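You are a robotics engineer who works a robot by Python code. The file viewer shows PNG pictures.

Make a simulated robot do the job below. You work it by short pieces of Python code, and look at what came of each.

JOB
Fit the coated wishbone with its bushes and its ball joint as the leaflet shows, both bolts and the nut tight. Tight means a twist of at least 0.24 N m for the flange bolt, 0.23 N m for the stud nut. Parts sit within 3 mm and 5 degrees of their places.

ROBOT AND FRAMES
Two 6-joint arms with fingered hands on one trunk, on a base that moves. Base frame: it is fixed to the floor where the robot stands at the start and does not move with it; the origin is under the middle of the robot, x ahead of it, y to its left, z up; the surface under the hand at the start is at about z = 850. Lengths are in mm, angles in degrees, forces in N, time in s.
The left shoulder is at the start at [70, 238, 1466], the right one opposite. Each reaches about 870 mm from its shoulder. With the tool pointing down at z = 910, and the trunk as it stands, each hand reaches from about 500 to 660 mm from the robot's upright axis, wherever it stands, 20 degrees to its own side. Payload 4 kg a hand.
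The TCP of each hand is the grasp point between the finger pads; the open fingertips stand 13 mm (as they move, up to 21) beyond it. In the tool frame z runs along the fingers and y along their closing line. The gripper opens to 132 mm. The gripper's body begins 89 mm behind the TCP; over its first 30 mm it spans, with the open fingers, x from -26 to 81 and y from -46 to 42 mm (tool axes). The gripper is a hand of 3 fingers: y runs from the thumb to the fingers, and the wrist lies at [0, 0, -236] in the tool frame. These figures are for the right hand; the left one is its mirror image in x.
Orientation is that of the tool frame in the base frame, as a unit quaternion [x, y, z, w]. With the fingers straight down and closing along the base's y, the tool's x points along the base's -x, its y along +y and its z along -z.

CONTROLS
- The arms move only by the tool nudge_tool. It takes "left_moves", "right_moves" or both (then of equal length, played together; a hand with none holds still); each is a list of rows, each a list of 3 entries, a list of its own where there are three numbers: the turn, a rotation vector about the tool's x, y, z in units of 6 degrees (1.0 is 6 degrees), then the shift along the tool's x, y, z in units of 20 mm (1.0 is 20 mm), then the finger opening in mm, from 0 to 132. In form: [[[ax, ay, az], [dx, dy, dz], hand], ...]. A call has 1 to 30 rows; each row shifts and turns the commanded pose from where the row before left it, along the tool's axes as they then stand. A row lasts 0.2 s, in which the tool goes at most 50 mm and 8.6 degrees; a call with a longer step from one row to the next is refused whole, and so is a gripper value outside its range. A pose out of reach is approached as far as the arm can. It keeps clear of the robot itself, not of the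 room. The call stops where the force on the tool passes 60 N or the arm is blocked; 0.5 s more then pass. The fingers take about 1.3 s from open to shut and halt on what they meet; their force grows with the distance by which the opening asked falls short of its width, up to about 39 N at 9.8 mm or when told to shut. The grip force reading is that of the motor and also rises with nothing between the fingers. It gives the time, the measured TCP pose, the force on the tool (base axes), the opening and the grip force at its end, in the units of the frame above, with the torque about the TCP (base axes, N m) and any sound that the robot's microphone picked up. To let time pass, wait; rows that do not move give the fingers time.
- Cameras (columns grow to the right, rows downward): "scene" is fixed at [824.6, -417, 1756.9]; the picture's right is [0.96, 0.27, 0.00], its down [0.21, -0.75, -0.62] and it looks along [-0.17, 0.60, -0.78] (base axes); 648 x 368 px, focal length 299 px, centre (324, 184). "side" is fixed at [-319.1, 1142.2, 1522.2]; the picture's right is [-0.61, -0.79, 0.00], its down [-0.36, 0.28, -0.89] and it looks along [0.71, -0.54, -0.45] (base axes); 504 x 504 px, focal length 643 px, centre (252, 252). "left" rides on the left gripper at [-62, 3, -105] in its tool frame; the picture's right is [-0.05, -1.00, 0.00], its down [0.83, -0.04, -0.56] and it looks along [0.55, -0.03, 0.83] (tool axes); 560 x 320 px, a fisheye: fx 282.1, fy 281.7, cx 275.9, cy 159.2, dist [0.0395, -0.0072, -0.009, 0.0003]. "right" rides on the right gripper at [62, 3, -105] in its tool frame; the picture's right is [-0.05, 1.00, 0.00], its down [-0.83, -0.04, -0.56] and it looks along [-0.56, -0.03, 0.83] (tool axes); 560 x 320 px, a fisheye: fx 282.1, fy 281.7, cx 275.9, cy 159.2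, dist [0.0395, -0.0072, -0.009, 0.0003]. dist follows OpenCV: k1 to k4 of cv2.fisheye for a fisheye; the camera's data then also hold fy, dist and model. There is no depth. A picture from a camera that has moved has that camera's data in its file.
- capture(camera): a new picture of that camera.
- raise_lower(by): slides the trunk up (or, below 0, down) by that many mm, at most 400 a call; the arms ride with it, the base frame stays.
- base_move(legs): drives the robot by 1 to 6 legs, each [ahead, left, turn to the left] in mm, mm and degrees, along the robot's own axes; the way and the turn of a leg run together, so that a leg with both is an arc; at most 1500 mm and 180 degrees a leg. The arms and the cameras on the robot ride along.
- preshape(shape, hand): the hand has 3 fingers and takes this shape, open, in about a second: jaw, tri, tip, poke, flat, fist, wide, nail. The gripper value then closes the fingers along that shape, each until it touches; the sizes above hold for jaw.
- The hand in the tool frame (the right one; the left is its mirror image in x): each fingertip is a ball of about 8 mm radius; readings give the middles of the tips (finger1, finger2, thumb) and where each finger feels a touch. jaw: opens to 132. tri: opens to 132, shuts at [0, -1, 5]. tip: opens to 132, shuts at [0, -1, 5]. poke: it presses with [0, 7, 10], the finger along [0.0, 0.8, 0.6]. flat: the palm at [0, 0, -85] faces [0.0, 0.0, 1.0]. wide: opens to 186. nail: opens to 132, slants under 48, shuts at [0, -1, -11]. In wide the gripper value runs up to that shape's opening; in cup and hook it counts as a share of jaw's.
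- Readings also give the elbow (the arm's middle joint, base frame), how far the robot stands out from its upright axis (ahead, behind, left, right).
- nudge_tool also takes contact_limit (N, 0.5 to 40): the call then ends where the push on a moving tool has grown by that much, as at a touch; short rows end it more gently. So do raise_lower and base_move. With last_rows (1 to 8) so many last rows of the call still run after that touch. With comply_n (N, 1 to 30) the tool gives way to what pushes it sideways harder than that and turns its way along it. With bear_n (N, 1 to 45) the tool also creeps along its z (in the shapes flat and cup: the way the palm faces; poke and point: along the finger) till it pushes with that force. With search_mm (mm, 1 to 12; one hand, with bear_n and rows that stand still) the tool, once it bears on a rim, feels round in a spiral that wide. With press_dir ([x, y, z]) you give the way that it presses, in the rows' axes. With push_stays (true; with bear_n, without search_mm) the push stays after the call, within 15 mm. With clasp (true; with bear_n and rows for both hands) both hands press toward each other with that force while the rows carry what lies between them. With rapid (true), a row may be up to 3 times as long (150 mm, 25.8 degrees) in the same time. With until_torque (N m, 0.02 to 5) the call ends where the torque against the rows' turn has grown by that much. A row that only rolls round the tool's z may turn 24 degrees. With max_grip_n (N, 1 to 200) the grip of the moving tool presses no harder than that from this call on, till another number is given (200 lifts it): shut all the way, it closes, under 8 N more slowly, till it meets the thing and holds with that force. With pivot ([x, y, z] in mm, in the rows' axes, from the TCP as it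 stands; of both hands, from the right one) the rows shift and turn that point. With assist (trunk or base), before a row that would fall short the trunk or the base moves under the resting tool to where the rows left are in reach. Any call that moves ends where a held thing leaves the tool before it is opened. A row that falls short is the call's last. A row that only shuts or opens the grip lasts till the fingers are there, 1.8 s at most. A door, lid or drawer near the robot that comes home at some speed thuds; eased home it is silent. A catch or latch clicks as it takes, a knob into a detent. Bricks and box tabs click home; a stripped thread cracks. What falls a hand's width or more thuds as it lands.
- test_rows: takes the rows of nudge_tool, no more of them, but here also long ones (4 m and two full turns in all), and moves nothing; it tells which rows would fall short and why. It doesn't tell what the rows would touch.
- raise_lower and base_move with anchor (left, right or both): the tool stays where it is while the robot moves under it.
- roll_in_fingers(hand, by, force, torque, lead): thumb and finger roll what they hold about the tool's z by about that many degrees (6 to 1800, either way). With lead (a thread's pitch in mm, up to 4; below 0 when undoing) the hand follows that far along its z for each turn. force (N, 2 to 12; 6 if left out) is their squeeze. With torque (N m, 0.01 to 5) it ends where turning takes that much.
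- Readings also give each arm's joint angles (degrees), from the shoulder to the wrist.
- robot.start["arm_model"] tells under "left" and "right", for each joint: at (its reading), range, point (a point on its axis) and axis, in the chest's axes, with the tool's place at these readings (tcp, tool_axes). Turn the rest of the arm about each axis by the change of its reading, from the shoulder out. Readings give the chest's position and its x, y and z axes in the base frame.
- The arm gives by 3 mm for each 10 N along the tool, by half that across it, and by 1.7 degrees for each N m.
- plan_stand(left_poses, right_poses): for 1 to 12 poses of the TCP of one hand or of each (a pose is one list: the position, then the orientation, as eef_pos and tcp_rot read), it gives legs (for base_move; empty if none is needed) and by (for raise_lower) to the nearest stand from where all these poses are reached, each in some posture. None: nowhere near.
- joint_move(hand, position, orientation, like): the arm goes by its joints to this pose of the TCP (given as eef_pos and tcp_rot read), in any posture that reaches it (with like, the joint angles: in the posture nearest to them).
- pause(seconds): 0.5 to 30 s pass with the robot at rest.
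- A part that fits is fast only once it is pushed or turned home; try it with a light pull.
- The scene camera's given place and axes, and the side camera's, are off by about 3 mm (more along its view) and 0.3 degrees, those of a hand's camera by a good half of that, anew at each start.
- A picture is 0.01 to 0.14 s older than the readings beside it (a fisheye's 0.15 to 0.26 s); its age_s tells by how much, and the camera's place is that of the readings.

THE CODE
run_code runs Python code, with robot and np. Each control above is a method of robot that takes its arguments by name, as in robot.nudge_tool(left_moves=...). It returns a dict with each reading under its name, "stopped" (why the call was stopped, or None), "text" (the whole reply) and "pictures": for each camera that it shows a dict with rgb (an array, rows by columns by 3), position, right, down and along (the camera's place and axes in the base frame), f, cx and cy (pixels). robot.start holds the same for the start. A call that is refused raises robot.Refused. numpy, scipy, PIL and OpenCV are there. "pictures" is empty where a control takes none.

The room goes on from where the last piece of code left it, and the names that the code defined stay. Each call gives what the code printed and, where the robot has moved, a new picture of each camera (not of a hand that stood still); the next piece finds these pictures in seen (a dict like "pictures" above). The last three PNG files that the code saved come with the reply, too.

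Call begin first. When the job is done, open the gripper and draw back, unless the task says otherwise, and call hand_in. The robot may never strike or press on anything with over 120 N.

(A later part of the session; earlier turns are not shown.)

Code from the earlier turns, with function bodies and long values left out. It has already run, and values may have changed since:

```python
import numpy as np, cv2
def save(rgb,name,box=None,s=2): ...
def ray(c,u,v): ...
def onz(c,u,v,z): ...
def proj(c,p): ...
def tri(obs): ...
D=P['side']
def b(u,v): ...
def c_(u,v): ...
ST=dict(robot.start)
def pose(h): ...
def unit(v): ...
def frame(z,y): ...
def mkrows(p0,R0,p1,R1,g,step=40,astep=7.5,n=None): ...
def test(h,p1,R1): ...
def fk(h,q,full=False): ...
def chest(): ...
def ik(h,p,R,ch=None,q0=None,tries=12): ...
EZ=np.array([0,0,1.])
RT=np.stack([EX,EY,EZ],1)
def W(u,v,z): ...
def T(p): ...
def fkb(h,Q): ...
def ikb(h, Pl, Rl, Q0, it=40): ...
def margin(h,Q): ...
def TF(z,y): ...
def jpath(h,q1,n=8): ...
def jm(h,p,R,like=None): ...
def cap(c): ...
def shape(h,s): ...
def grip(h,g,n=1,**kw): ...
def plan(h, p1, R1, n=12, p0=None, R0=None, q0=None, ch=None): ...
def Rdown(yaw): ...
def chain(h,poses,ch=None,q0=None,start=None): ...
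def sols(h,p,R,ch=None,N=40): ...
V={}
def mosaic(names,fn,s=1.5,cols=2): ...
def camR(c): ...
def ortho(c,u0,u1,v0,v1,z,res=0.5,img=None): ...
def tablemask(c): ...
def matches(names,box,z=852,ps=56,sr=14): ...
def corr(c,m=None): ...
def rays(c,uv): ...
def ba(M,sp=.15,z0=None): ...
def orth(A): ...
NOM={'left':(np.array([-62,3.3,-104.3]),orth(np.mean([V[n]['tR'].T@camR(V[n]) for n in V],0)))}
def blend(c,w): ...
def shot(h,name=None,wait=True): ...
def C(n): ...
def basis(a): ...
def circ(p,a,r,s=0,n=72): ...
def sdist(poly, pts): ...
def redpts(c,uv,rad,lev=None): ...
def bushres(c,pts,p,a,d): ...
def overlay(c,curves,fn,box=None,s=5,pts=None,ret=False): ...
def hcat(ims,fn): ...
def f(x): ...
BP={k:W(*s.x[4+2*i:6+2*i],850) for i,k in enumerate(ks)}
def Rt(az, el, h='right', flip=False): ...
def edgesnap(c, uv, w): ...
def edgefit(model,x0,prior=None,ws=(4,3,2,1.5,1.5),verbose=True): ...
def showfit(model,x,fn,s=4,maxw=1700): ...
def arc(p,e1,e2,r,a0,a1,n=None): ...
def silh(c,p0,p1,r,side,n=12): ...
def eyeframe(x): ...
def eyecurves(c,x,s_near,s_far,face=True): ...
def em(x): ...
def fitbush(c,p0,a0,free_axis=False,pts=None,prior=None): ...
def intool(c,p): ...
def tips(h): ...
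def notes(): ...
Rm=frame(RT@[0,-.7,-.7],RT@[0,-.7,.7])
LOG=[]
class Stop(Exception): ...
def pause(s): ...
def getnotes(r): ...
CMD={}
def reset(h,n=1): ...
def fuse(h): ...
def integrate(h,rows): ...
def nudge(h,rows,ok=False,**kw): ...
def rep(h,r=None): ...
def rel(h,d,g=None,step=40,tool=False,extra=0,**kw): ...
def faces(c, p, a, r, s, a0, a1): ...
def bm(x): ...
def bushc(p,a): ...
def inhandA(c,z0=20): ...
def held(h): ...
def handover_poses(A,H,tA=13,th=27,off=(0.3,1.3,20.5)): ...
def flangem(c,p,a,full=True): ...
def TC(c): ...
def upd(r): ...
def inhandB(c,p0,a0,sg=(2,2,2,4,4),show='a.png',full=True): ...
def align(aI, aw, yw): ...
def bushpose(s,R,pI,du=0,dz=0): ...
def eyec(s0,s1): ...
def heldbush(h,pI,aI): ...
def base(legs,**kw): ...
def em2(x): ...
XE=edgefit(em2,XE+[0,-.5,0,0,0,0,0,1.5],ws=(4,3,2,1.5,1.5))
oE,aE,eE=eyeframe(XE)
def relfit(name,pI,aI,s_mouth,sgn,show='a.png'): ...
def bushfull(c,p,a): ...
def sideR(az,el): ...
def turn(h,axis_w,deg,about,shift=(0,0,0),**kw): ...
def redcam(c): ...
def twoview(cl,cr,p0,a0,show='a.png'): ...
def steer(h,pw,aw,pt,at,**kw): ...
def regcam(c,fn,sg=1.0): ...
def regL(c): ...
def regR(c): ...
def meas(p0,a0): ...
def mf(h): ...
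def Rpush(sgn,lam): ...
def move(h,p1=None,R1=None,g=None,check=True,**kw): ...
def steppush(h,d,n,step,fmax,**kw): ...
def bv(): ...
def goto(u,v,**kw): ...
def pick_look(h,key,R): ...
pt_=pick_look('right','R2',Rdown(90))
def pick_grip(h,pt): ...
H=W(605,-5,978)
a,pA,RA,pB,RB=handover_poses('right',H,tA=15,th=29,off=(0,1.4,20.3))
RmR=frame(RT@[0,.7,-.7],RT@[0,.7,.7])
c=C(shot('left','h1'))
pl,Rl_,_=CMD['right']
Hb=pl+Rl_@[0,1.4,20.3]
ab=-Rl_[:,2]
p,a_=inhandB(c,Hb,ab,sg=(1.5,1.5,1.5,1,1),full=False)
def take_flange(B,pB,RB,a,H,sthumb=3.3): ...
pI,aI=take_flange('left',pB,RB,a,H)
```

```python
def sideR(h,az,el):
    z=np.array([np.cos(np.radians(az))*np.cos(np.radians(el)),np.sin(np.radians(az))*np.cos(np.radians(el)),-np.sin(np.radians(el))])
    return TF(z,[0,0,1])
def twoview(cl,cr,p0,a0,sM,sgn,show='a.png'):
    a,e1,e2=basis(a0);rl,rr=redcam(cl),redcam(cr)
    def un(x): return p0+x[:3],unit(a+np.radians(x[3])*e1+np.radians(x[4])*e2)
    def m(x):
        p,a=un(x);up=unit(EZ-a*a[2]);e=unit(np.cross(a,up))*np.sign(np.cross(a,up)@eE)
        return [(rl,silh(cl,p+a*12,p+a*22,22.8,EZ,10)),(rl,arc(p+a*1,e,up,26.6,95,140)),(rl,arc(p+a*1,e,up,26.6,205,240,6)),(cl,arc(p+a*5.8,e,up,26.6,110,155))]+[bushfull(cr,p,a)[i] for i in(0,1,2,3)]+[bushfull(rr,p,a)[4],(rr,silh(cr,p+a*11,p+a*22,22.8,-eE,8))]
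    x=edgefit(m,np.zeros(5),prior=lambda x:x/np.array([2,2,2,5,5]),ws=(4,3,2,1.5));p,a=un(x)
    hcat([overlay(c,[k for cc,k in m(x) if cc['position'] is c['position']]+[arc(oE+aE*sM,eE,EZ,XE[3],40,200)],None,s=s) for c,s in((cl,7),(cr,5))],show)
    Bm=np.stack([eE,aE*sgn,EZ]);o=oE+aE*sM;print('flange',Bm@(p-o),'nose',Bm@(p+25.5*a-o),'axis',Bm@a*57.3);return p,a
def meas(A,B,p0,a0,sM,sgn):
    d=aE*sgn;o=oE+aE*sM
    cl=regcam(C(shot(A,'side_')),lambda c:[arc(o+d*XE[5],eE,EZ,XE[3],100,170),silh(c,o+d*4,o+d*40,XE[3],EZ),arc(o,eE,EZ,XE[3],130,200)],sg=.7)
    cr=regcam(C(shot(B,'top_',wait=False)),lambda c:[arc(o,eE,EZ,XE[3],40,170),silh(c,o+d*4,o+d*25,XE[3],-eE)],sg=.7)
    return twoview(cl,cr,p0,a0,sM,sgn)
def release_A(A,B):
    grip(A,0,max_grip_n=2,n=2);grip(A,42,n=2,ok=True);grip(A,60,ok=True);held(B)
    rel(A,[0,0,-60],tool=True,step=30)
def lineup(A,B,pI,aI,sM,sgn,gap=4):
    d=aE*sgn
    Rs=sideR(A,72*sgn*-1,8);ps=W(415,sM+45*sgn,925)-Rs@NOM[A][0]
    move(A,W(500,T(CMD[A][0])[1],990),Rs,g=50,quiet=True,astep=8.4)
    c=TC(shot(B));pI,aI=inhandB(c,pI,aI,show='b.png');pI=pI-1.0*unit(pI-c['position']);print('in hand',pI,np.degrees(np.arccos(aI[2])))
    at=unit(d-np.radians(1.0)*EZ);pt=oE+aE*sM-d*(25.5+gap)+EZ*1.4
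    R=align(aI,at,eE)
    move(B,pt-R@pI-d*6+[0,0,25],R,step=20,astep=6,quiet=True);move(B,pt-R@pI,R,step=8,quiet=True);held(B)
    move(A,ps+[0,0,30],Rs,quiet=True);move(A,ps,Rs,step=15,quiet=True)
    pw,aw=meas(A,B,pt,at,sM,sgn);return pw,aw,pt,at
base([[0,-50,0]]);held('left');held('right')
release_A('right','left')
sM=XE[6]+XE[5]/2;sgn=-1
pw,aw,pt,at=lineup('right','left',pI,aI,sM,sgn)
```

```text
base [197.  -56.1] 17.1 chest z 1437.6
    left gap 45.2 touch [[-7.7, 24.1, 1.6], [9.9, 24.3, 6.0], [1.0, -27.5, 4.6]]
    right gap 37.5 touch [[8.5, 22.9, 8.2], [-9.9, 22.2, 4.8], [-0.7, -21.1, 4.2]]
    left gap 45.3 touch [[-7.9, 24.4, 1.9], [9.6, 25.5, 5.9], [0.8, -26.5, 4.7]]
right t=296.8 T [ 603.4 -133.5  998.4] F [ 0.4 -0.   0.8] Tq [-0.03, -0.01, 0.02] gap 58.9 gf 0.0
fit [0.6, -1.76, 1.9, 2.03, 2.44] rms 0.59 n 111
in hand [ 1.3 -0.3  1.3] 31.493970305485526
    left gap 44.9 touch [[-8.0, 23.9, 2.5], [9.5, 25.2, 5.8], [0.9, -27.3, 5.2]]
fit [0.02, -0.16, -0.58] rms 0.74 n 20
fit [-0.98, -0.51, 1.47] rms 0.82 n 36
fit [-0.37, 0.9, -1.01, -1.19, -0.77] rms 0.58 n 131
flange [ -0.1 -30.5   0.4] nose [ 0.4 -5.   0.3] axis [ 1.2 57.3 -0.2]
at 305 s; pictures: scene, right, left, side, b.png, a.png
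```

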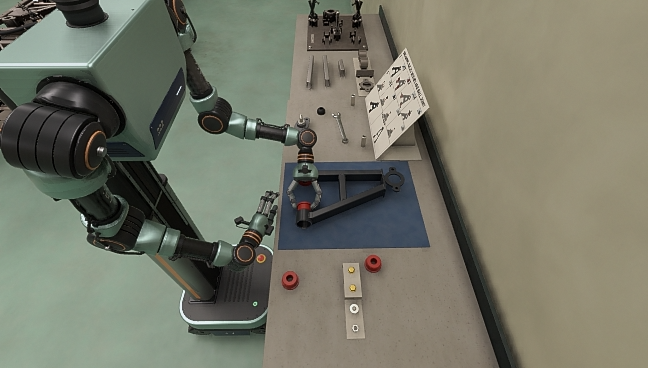

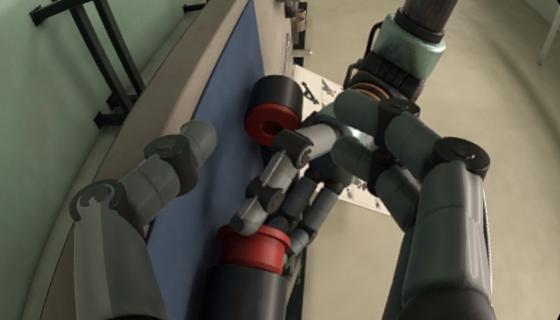

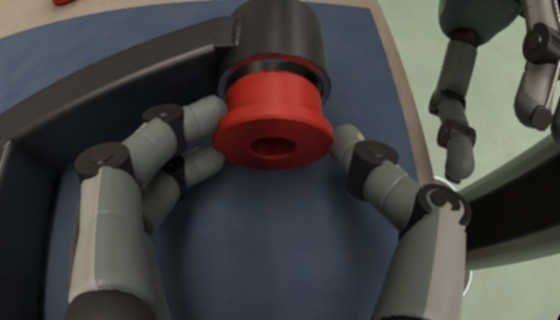

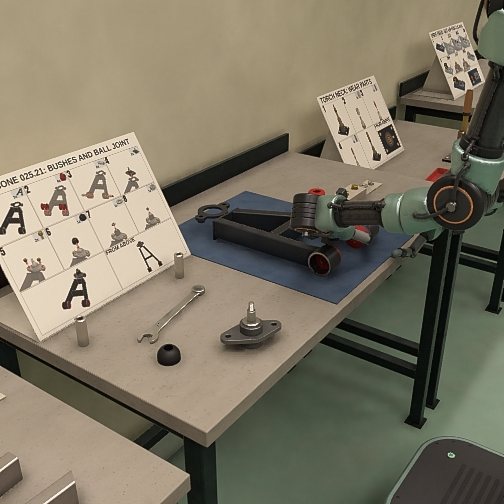

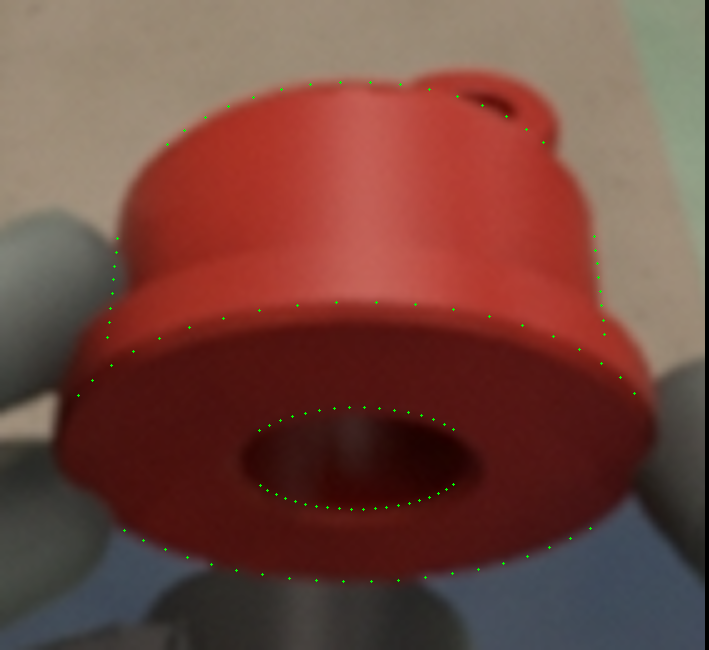

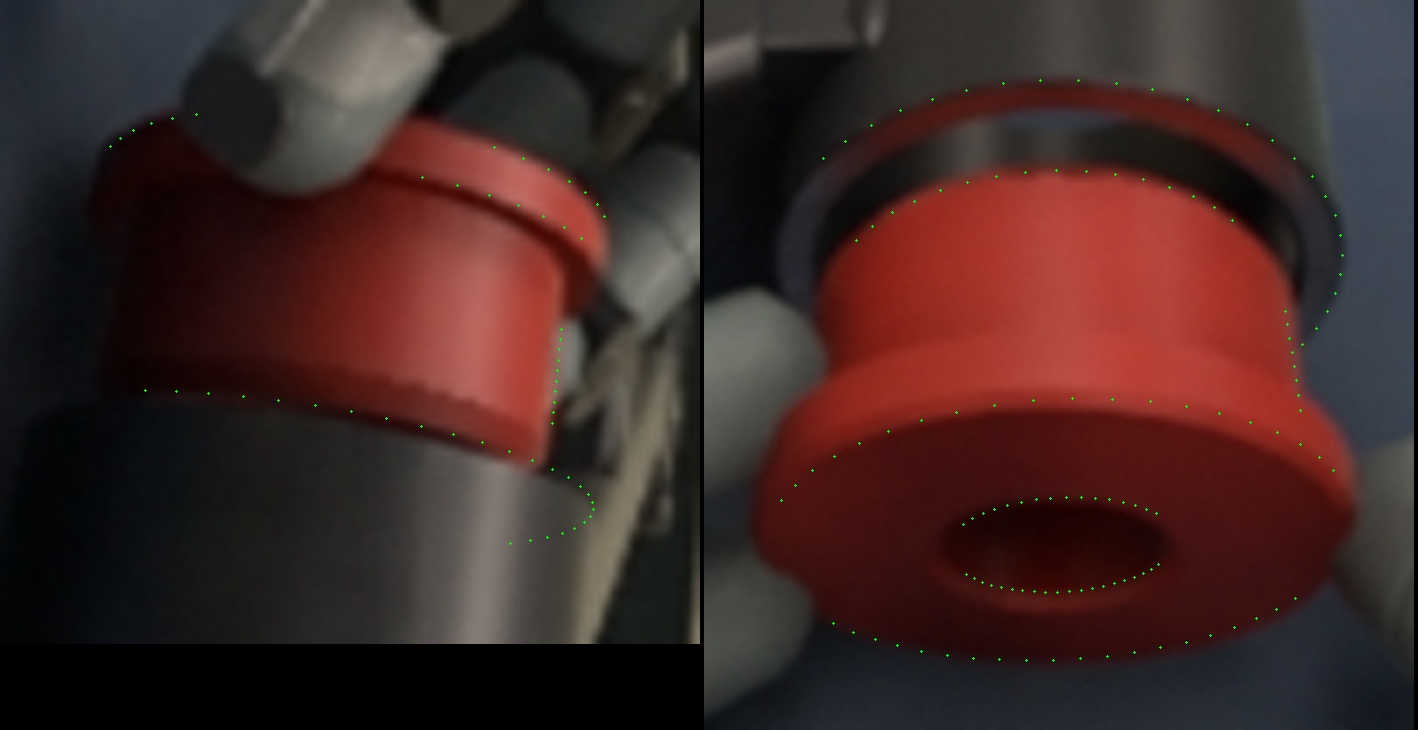

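```python
d=aE*sgn
rel('left',T(d)*3+[-.3,0,.5])
steppush('left',d,8,1.5,3.0)
c=C(shot('left'));cs_=C(shot('right',wait=False));k=[arc(oE+aE*sM,eE,EZ,XE[3],40,200),circ(oE+aE*sM-d*20,d,26.5)]
hcat([overlay(cs_,k,None,s=7),overlay(c,k,None,s=5)],'a.png')
```

```text
left t=305.5 T [610.7 -37.2 882.5] F [-0.4 -0.5 -0.6] Tq [0.0, -0.03, 0.01] gap 44.9 gf 7.5
  [609.9 -37.6 883.5] [ 0.1  0.1 -0.2] 44.9 [[-8.3, 23.6, 2.7], [9.4, 25.2, 6.1], [0.7, -27.1, 4.6]]
  [609.7 -39.9 882.4] [ 0.3  0.  -0.2] 44.9 [[-8.4, 24.4, 2.0], [9.2, 24.9, 6.4], [1.9, -26.9, 5.2]]
  [611.  -41.  883.2] [-0.5 -0.  -0.1] 44.9 [[-7.8, 23.9, 1.8], [8.8, 24.6, 6.4], [1.0, -27.2, 5.2]]
  [609.9 -43.8 883. ] [-0.   0.2  0.2] 44.9 [[-8.7, 24.6, 6.1], [9.8, 25.0, 6.7], [0.9, -27.2, 5.0]]
  [610.6 -44.8 882.6] [ 1.   1.1 -0. ] 44.9 [[-9.5, 24.9, 6.9], [8.9, 25.3, 6.0], [0.7, -25.8, 4.8]]
  [610.2 -46.4 882.9] [ 0.6  2.7 -0.3] 44.7 [[-10.7, 26.2, 9.3], [9.0, 24.8, 5.5], [1.1, -26.7, 5.3]]
  [609.9 -46.5 883.6] [0.6 3.7 0.1] 44.9 [[-12.1, 25.6, 9.6], [8.8, 25.3, 6.2], [1.3, -27.5, 5.1]]
at 313 s; pictures: scene, left, side, a.png
```

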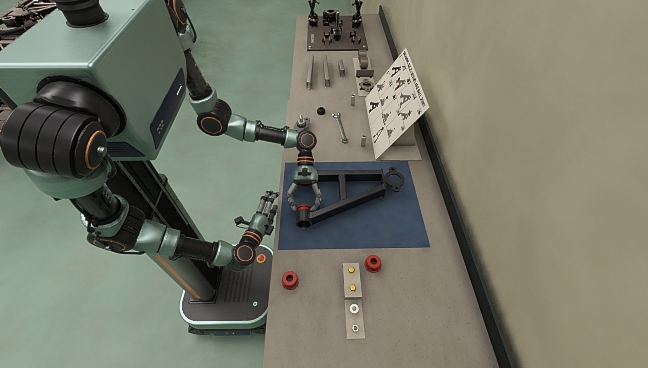

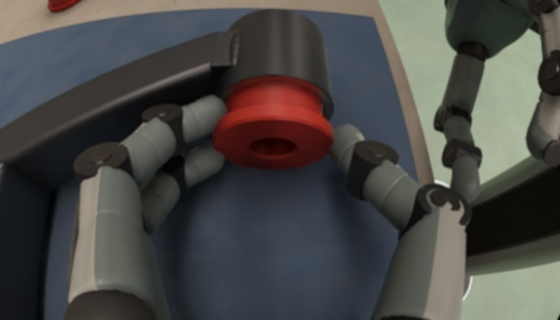

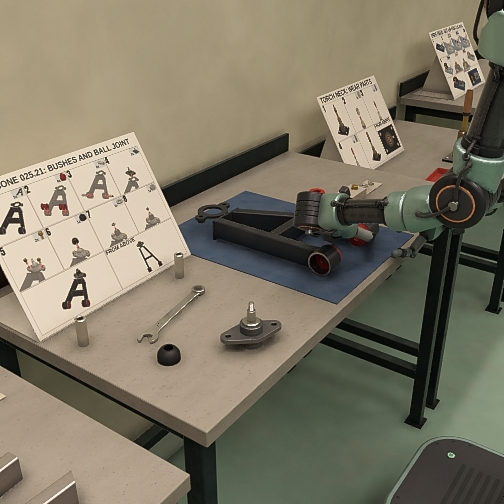

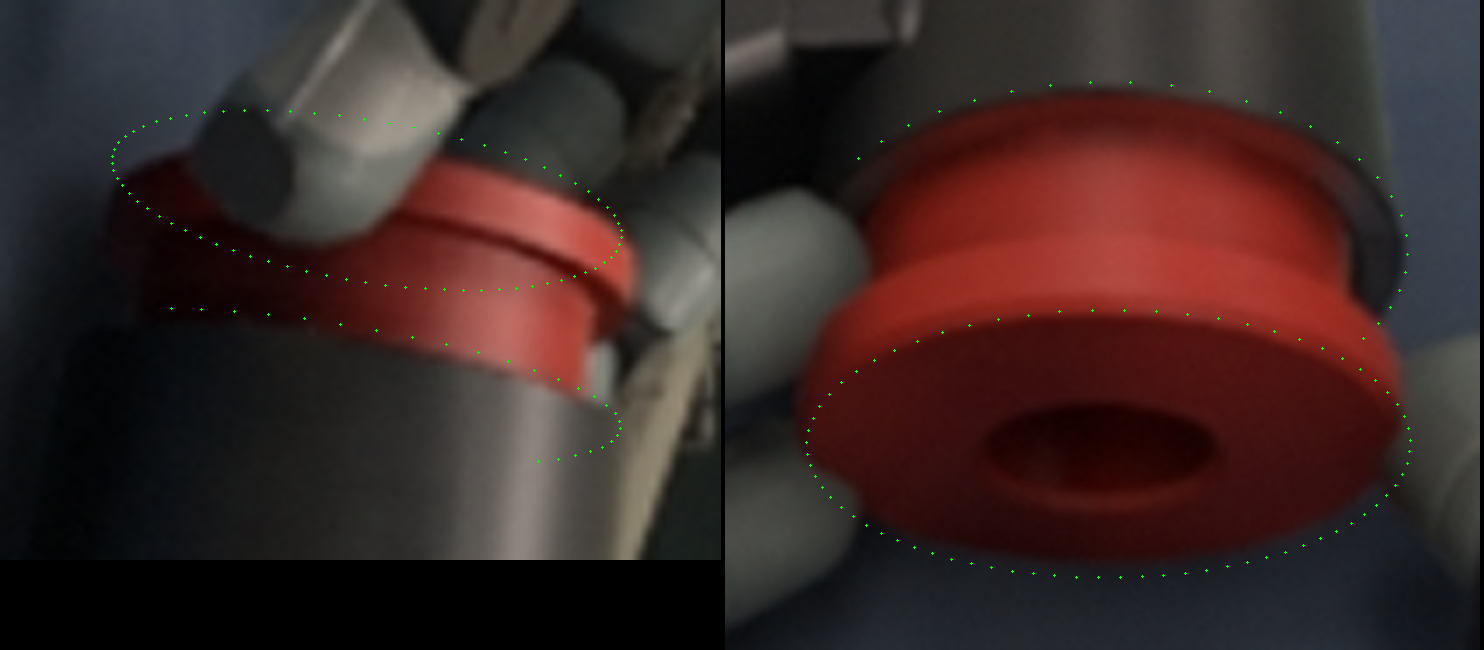

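```python
def let_go(B,d):
    rel(B,T(d)*-1.5);grip(B,52,ok=True);grip(B,70,ok=True);rel(B,T(d)*-12+[0,0,30],step=12);rel(B,[0,0,50],g=84,max_grip_n=30)
def park_side(A):
    sg=1 if A=='left' else -1
    move(A,CMD[A][0]+W(0,70*sg,40),quiet=True);move(A,CMD[A][0]+W(20,30*sg,60),quiet=True)
def push_home(B,sM,sgn,depth=6,fmax=5.5):
    d=aE*sgn;Rp=Rpush(sgn,25);tipT=np.array([0,50,5.3])
    pp=oE+aE*sM-d*(25.5-depth+8+7)+EZ*1.0-Rp@tipT
    move(B,pp+[0,0,70],Rp,g=84,quiet=True);move(B,pp+[0,0,10],Rp,step=20,quiet=True);move(B,pp,Rp,step=3,contact_limit=3)
    r=rel(B,T(d)*(7+19.5-depth+2),step=1.5,contact_limit=2.5)
    n0=len(LOG)
    for i in range(8):
        steppush(B,d,1,.8,99)
        if any('snap' in l['text'] for l in LOG[n0-1:]) or -np.array(ST[B+'_mean force'])@d>fmax: break
    c=C(shot(B));overlay(c,[circ(oE+aE*sM,aE,XE[3])],'a.png',s=5)
let_go('left',d);park_side('right')
goto(196,-240,anchor='left')
push_home('left',sM,sgn,depth=7)
```

```text
left t=313.3 T [609.9 -46.5 883.7] F [-0.   1.7  0.8] Tq [-0.01, 0.01, 0.07] gap 44.9 gf 7.1
left t=316.4 T [609.8 -35.8 913.3] F [-0.5  0.3 -0.3] Tq [0.04, 0.04, -0.03] gap 70.7 gf 0.0
left t=317.3 T [609.8 -34.6 965.6] F [ 0.2 -0.1 -0.6] Tq [0.02, 0.04, 0.0] gap 82.6 gf 0.0
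base [ 193.9 -238.2] 16.4 chest z 1436.5
left t=329.0 T [609.6 -72.9 908.6] err [-0.1  1.3  1.4] ang 0.2 F [-0.3 -0.4 -0.5] gap 83.0 gf 0.0
left t=332.3 T [609.7 -94.8 906.7] F [-0.8  1.2  0.5] Tq [-0.0, -0.01, -0.02] gap 83.9 gf 0.0
  [609.3 -95.  907.5] [0.1 1.6 0.5] 85.3 [[-12.6, 44.1, 8.0], [11.7, 44.0, 7.9], None]
  [609.3 -95.  908.8] [ 0.3  3.1 -0. ] 85.0 [[-12.5, 44.7, 8.3], [12.6, 44.9, 7.8], None]
  [609.3 -94.7 908.5] [ 0.2  3.9 -0.8] 84.1 [[-12.2, 44.8, 6.4], [12.3, 43.4, 8.2], None]
   !! ['heard: snap']
  [609.2 -95.  908.8] [-0.   5.6 -0.9] 84.0 [[-12.2, 44.3, 6.6], [11.5, 44.2, 6.3], None]
at 337 s; pictures: scene, right, left, side, a.png
```

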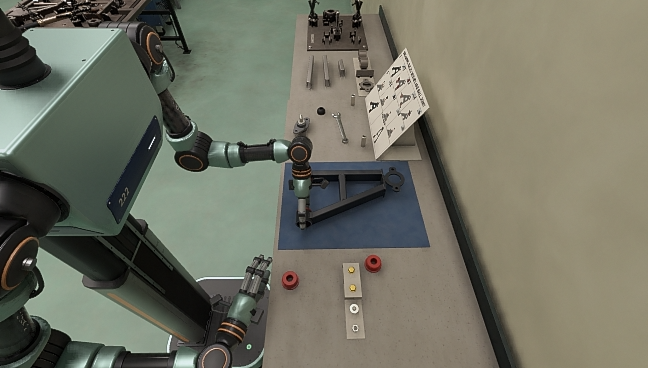

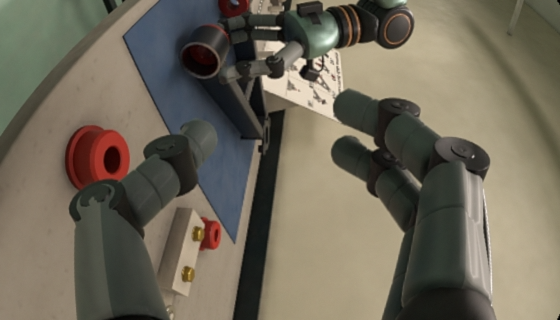

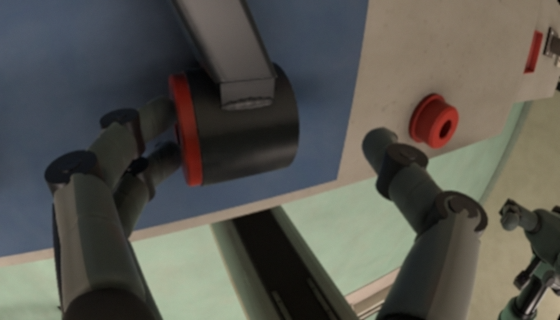

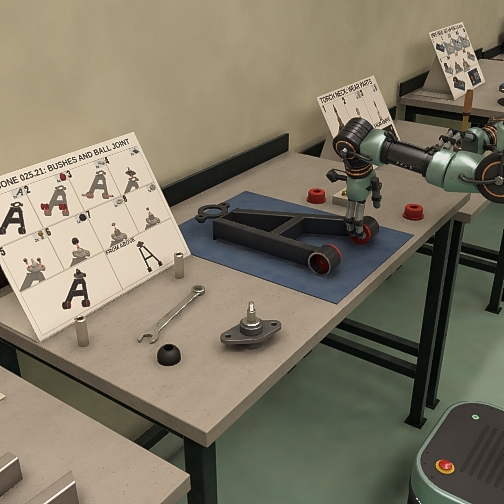

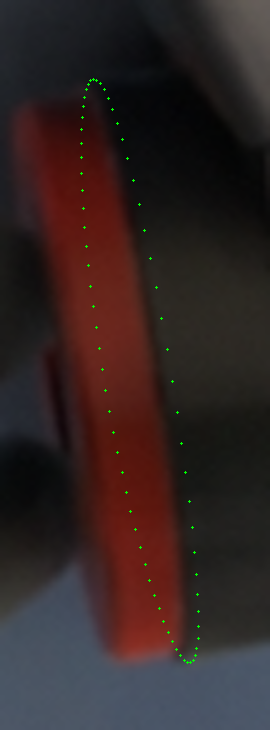

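```python
def withdraw(B,d): rel(B,T(d)*-12,step=6);rel(B,[0,0,65])
withdraw('left',d)
for uv in((460,158),(447,177),(470,205),(356,165),(330,150)): print(uv,T(onz(D,*uv,830)))
print('right',T(pose('right')[0]),ST['stands out'])
move('left',W(590,30,975),Rdown(0),quiet=True)
move('left',W(575,60,965),Rdown(-90),g=76)
move('right',W(520,-330,1010),Rt(90,14),g=76)
```

```text
left t=337.9 T [607.6 -87.2 907. ] F [ 0.8 -0.4  0.4] Tq [0.03, -0.01, -0.01] gap 81.2 gf 0.0
left t=338.8 T [608.8 -86.8 973.8] F [0.7 0.3 0.2] Tq [0.0, 0.0, 0.0] gap 82.9 gf 0.0
(460, 158) [ 655.9 -897.7  830. ]
(447, 177) [ 625.4 -694.8  830. ]
(470, 205) [ 492.6 -514.3  830. ]
(356, 165) [ 906.7 -631.9  830. ]
(330, 150) [1052.9 -720.6  830. ]
right [ 521.2 -317.6 1007.9] [500.0, 270.0, 314.0, 359.0]
left t=344.7 T [574.8  61.4 964.5] err [-0.2  1.4 -0.5] ang 0.5 F [0.1 0.4 0.4] gap 76.0 gf 0.0
right t=347.6 T [ 519.7 -330.5 1008.5] err [-0.3 -0.5 -1.5] ang 0.3 F [-0.1 -0.1  0.1] gap 75.6 gf 0.0
at 348 s; pictures: scene, right, left, side
```

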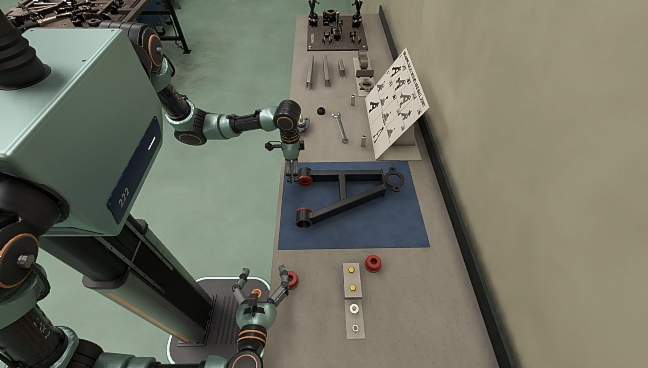

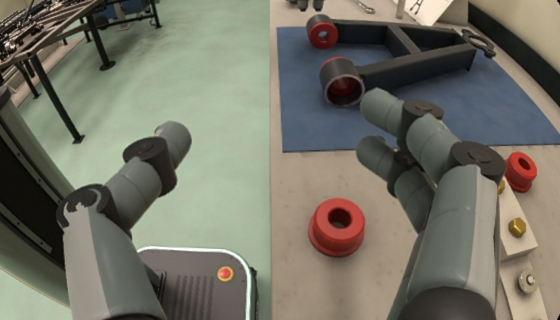

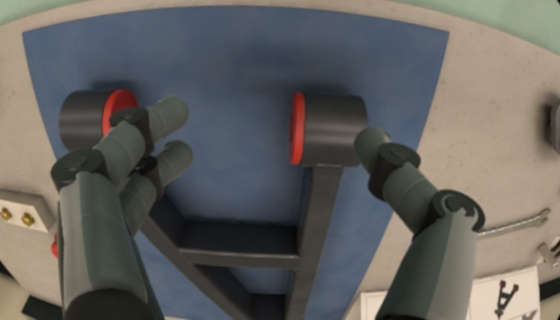

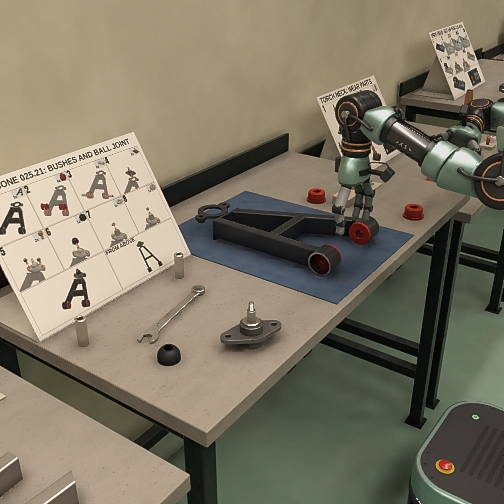

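```python
goto(194,-570)
pt_=pick_look('left','R1',Rdown(-90))
pick_grip('left',pt_)
move('left',W(580,-290,965),Rdown(-90),step=15,quiet=True);held('left')
```

```text
base [ 193.2 -577.6] 16.4 chest z 1437.8
bush fit d [3.42, 0.5, 3.06, -0.03, -0.02] rms 0.80 278
in tool [ 3.2 -0.2 52.6]
left t=354.2 T [ 574.1 -291.4  869.4] err [ 1.3  0.9 -0.9] ang 0.1 F [-0.   0.2 -0.5] gap 76.0 gf 0.0
   tips [[-12.0, 28.1, 5.3], [12.4, 26.5, 5.1], [0.6, -28.0, 4.5]] touch [[-9.4, 22.7, 4.6], [8.5, 22.7, 10.6], [0.3, -22.9, 4.0]] gap 37.9 gf 15.0
left t=356.7 T [ 573.3 -290.5  874.4] F [ 0.1 -0.9 -0.5] Tq [-0.01, -0.02, 0.02] gap 38.1 gf 15.5
    left gap 38.1 touch [[-8.9, 23.1, 4.9], [7.8, 23.3, 10.0], [0.0, -21.0, 4.0]]
left t=359.0 T [ 573.6 -291.1  914.3] F [-0.  -0.1 -1. ] Tq [-0.0, -0.01, 0.02] gap 38.1 gf 14.7
    left gap 38.1 touch [[-8.7, 22.3, 4.9], [7.9, 24.0, 9.6], [-0.1, -21.7, 3.8]]
    left gap 38.1 touch [[-8.9, 23.2, 4.9], [7.3, 23.9, 10.1], [0.8, -21.1, 4.0]]
at 360 s; pictures: scene, right, left, side, a.png
```

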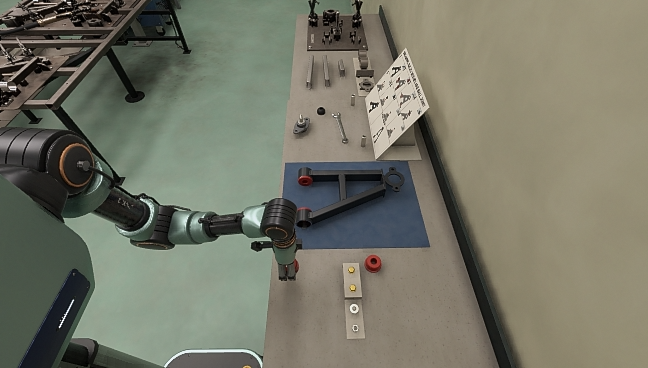

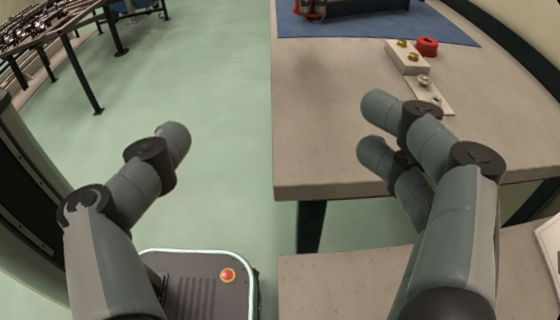

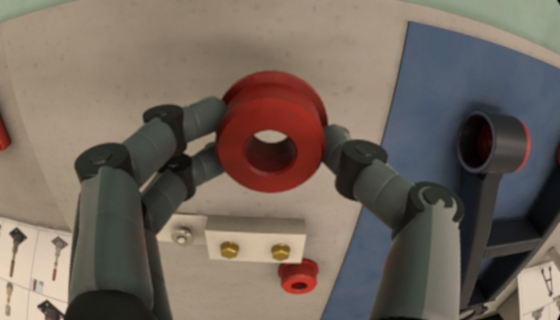

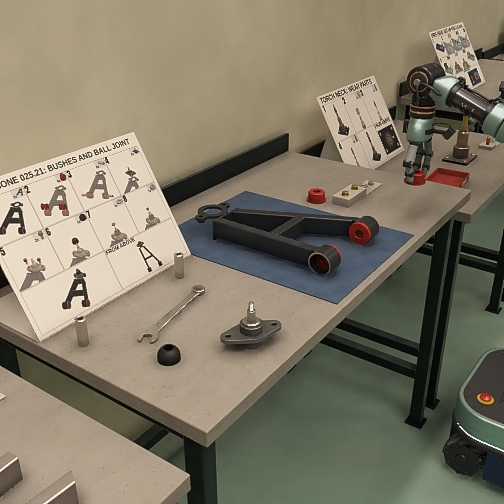

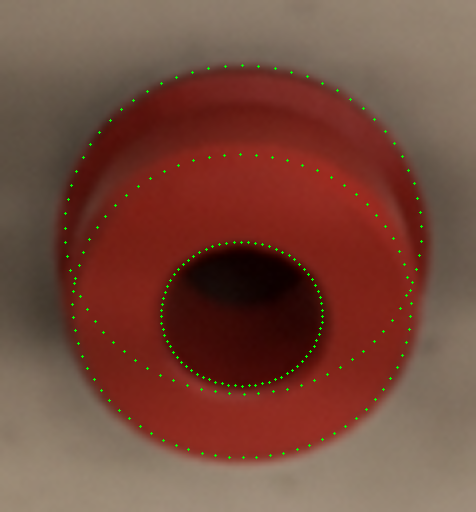

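```python
def inhandA(c0,z0=20.5):
    c=TC(c0)
    def un(x): return x[:3],unit([np.radians(x[3]),np.radians(x[4]),-1])
    def m(x):
        p,a=un(x);return [faces(c,p,a,26.5,0,140,220),faces(c,p,a,21.8,25.3,-55,55),faces(c,p,a,10.35,25.3,0,354),faces(c,p,a,10.2,0.5,150,210)[:2]][:3]
    x0=np.array([0,1.4,z0,0,0.]);x=edgefit(m,x0,prior=lambda x:(x-x0)/[2,1,1,4,4],ws=(4,3,2,1.5));showfit(m,x,'b.png',s=4);return un(x)
print(inhandA(V['g4']));pa,aa=inhandA(shot('left'));print(pa,aa*57.3)
goto(196,-150);held('left')
```

```text
fit [0.24, 1.34, 19.53, 0.56, -0.35] rms 0.33 n 95
(array([ 0.2,  1.3, 19.5]), array([ 0., -0., -1.]))
fit [-2.0, 1.14, 17.84, 0.94, -0.25] rms 0.51 n 95
[-2.   1.1 17.8] [  0.9  -0.3 -57.3]
base [ 199.8 -145.2] 16.8 chest z 1437.1
    left gap 38.1 touch [[-9.2, 23.3, 5.1], [7.7, 23.4, 9.5], [0.5, -20.7, 4.6]]
at 364 s; pictures: scene, right, left, side, b.png
```

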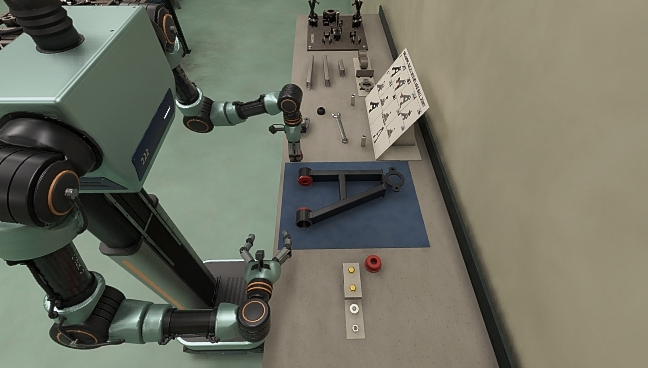

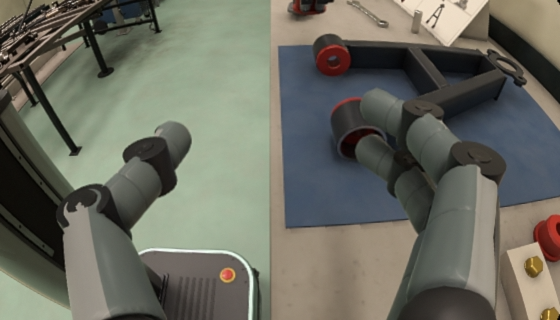

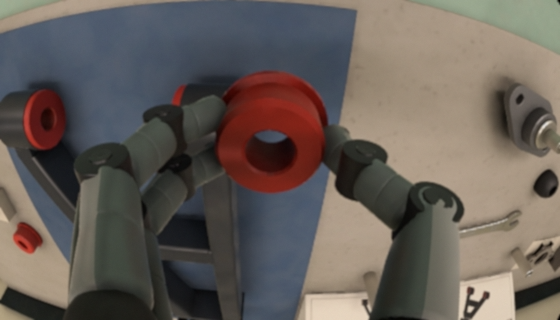

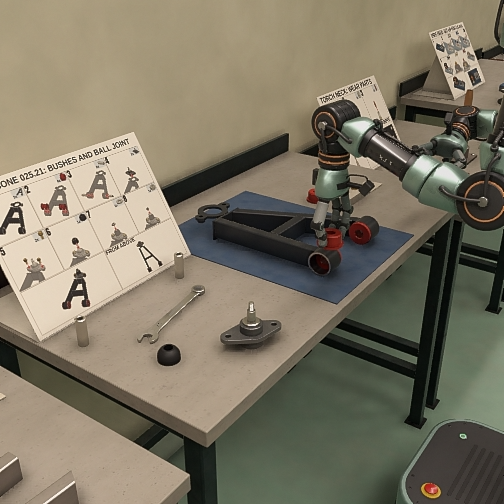

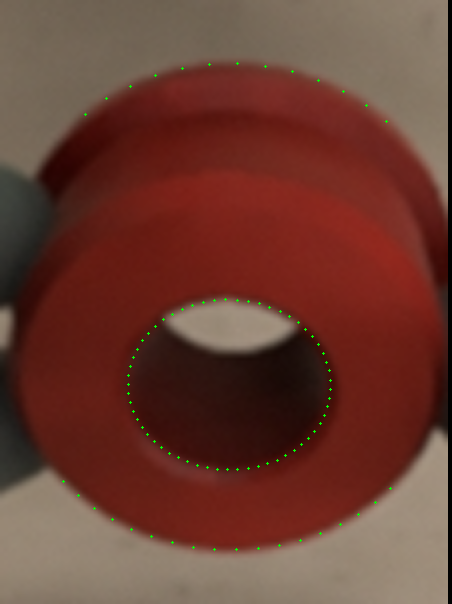

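```python
H=W(605,-150,978);a,pA,RA,pB,RB=handover_poses('left',H,tA=13,th=25,off=(-1.3,1.2,18.6))
move('right',W(605,-270,990),RB,quiet=True)
move('left',W(595,60,985),Rm,step=15,astep=5,quiet=True);held('left')
move('left',pA,RA,step=15,astep=5);held('left')
move('right',pB-40*a,RB,g=76)
pI,aI=take_flange('right',pB,RB,a,H)
```

```text
left gap 38.1 touch [[-9.3, 23.1, 5.5], [7.6, 24.3, 9.8], [-0.1, -20.1, 3.9]]
left t=372.1 T [ 607.4 -130.9  979. ] err [ 1.1  0.7 -2. ] ang 0.5 F [ 0.2  0.4 -0.2] gap 37.9 gf 14.9
    left gap 37.9 touch [[-9.6, 21.6, 5.1], [7.6, 24.2, 11.2], [0.4, -22.0, 4.7]]
right t=373.2 T [ 603.3 -190.9  970.5] err [-0.8  0.1  0. ] ang 0.2 F [-0.3 -0.6  0.3] gap 75.6 gf 0.0
fit [-0.55, 0.59, -1.97, -0.56, -1.01] rms 0.66 n 78
err in tool [ 0.3  0.6 -2. ]
right t=375.3 T [ 604.4 -154.   980.3] F [ 0.5  0.4 -0.2] Tq [0.02, 0.01, -0.03] gap 75.6 gf 0.1
fit [0.1, 0.52, 0.64, -0.85, -0.91] rms 0.60 n 77
err in tool [ 0.6  0.6 -0.4]
   tips [[12.3, 30.4, 5.4], [-12.3, 32.4, 4.8], [0.0, -31.6, 3.7]] touch [[7.4, 24.9, 4.8], [-7.7, 26.9, 6.9], [0.5, -25.2, 4.2]] gap 47.4 gf 6.6
contact offsets along axis [-2.6  3.8  0.7] touch a [7.5 3.  4. ]
at 378 s; pictures: scene, right, left, side, a.png
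```

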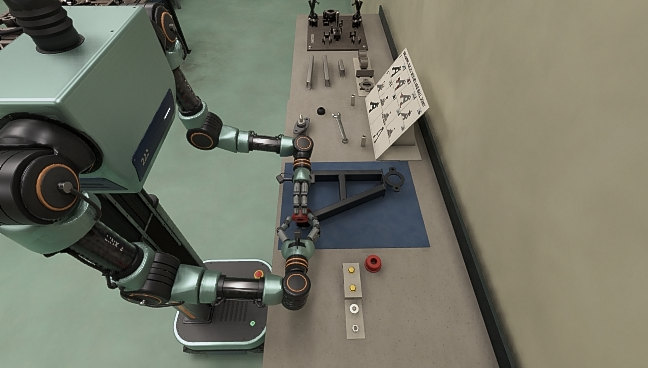

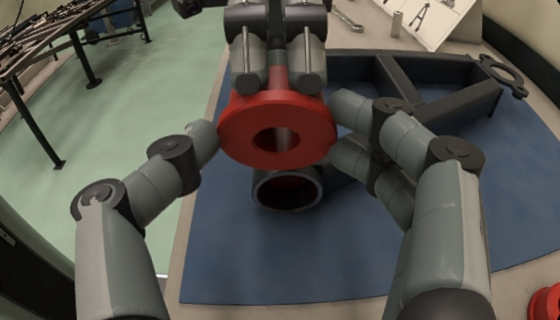

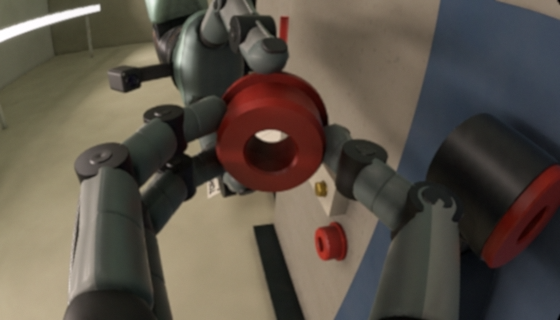

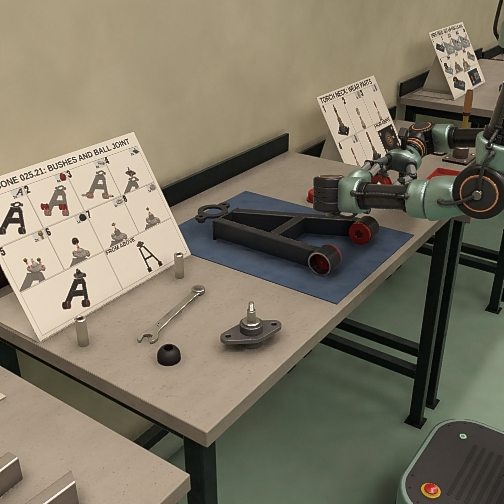

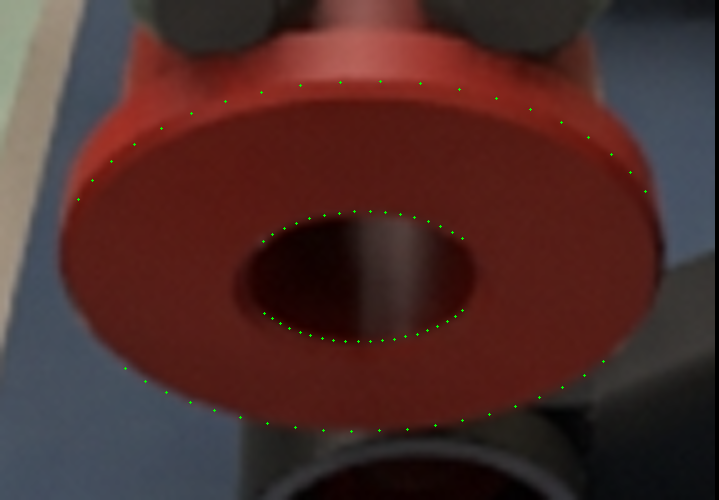

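```python
release_A('left','right')
sM=XE[6]-XE[5]/2;sgn=1;d=aE*sgn
pw,aw,pt,at=lineup('left','right',pI,aI,sM,sgn)
```

```text
right gap 47.0 touch [[7.6, 25.3, 4.8], [-9.0, 27.1, 8.1], [0.4, -25.0, 3.7]]
left t=381.0 T [608.2 -72.7 992.4] F [-0.1 -0.1  0.1] Tq [0.02, 0.0, 0.0] gap 59.8 gf 0.1
fit [-1.8, -0.61, 3.21, -3.35, 0.18] rms 0.59 n 111
in hand [-2.1  0.9  3.3] 28.281275462785757
    right gap 46.1 touch [[7.6, 24.5, 5.4], [-8.9, 27.0, 9.0], [0.2, -24.3, 3.9]]
fit [-0.05, -1.22, -1.42] rms 0.75 n 20
fit [0.59, -0.73, -0.53] rms 0.54 n 36
fit [-1.31, -0.28, -0.98, -0.55, -0.87] rms 0.65 n 133
flange [ -1.3 -29.4   0.4] nose [-1.6 -3.9  0.4] axis [-0.5 57.3 -0.1]
at 389 s; pictures: scene, right, left, side, b.png, a.png
```

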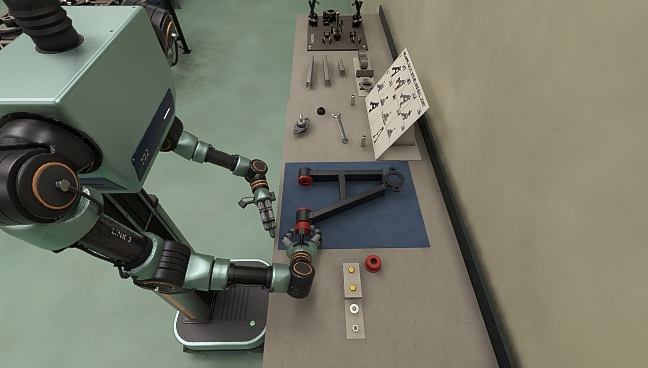

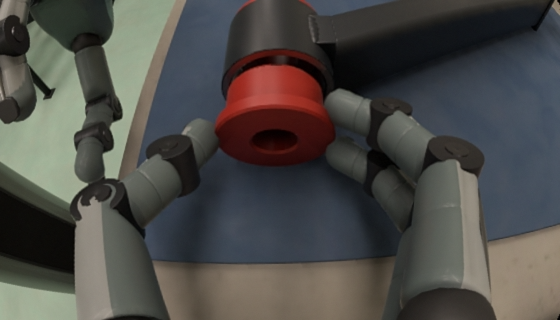

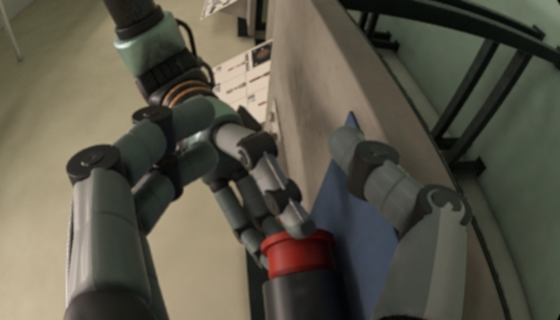

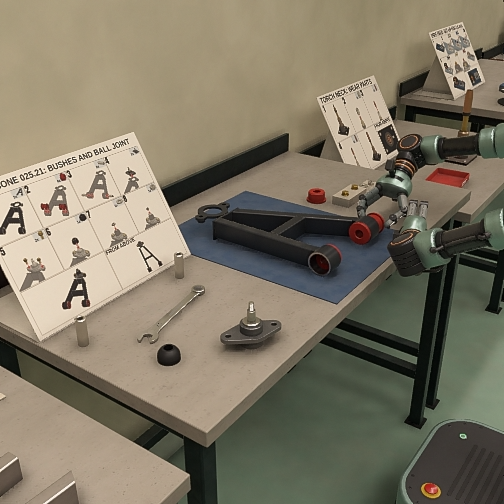

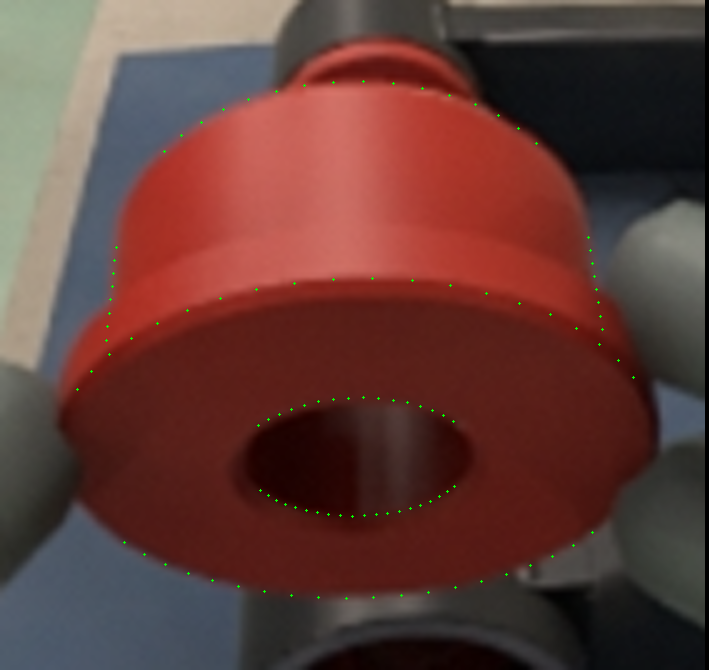

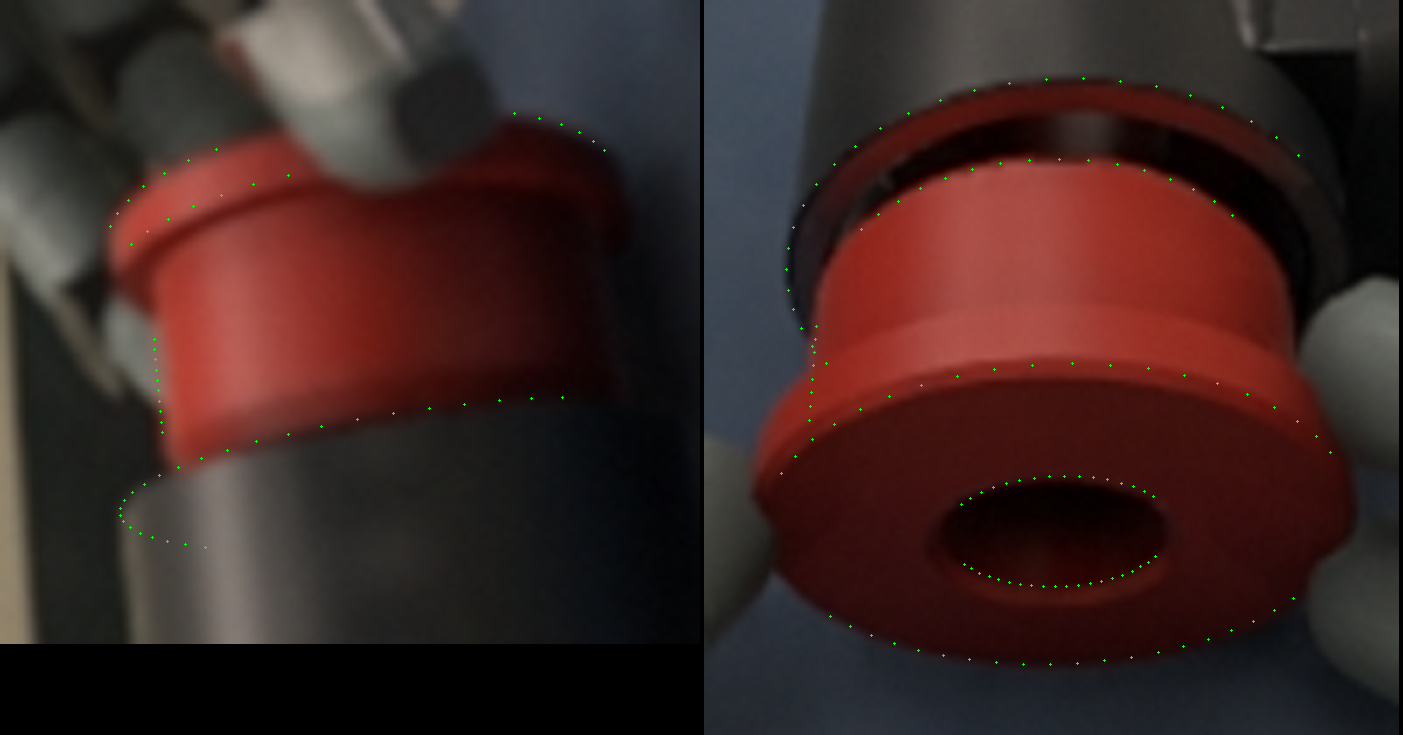

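```python
rel('right',T(d)*2+[1.4,0,.4])
steppush('right',d,9,1.5,2.5)
c=C(shot('right'));cs_=C(shot('left',wait=False));k=[arc(oE+aE*sM,eE,EZ,XE[3],40,200),circ(oE+aE*sM-d*18,d,26.5)]
hcat([overlay(cs_,k,None,s=7),overlay(c,k,None,s=5)],'a.png')
```

```text
right t=389.4 T [ 608.7 -137.4  886.4] F [-0.   0.3  0.2] Tq [-0.04, -0.02, -0.02] gap 46.6 gf 6.7
  [ 609.7 -137.3  886.1] [0.3 0.4 0.1] 46.6 [[8.3, 23.3, 4.0], [-8.3, 26.2, 7.9], [0.7, -26.1, 4.1]]
  [ 609.5 -136.   884.6] [ 0.1 -0.1  0. ] 46.6 [[7.2, 23.7, 3.6], [-9.5, 26.2, 8.6], [-0.1, -26.0, 4.1]]
  [ 608.9 -134.3  886.9] [ 0.7 -0.7 -0.2] 46.6 [[8.3, 24.9, 4.5], [-9.2, 26.6, 7.5], [-0.2, -25.9, 4.0]]
  [ 609.5 -132.1  886.2] [ 1.8 -2.2 -0.2] 46.5 [[8.5, 24.9, 4.5], [-9.7, 27.0, 8.4], [0.1, -25.7, 3.4]]
  [ 608.7 -130.1  885.3] [ 0.8 -0.2  0.1] 46.5 [[7.6, 25.2, 3.3], [-9.3, 28.2, 7.3], [-0.5, -25.7, 3.9]]
  [ 608.4 -129.5  885.4] [ 1.9 -1.1 -0. ] 46.5 [[8.1, 24.3, 3.4], [-8.7, 27.0, 8.6], [0.3, -25.8, 3.6]]
  [ 608.7 -127.8  886.3] [ 1.2 -1.   0.3] 46.5 [[8.1, 24.7, 4.3], [-9.1, 26.9, 8.6], [0.6, -25.4, 4.3]]
  [ 610.1 -126.4  885.4] [-0.1  0.2  0.1] 45.9 [[7.8, 25.8, 3.6], [-9.2, 26.3, 9.3], [0.0, -26.2, 3.9]]
  [ 609.4 -124.7  886.1] [ 0.1 -0.1  0.2] 45.8 [[8.3, 24.9, 4.3], [-9.2, 27.5, 8.6], [0.6, -25.6, 4.2]]
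at 398 s; pictures: scene, right, side, a.png
```

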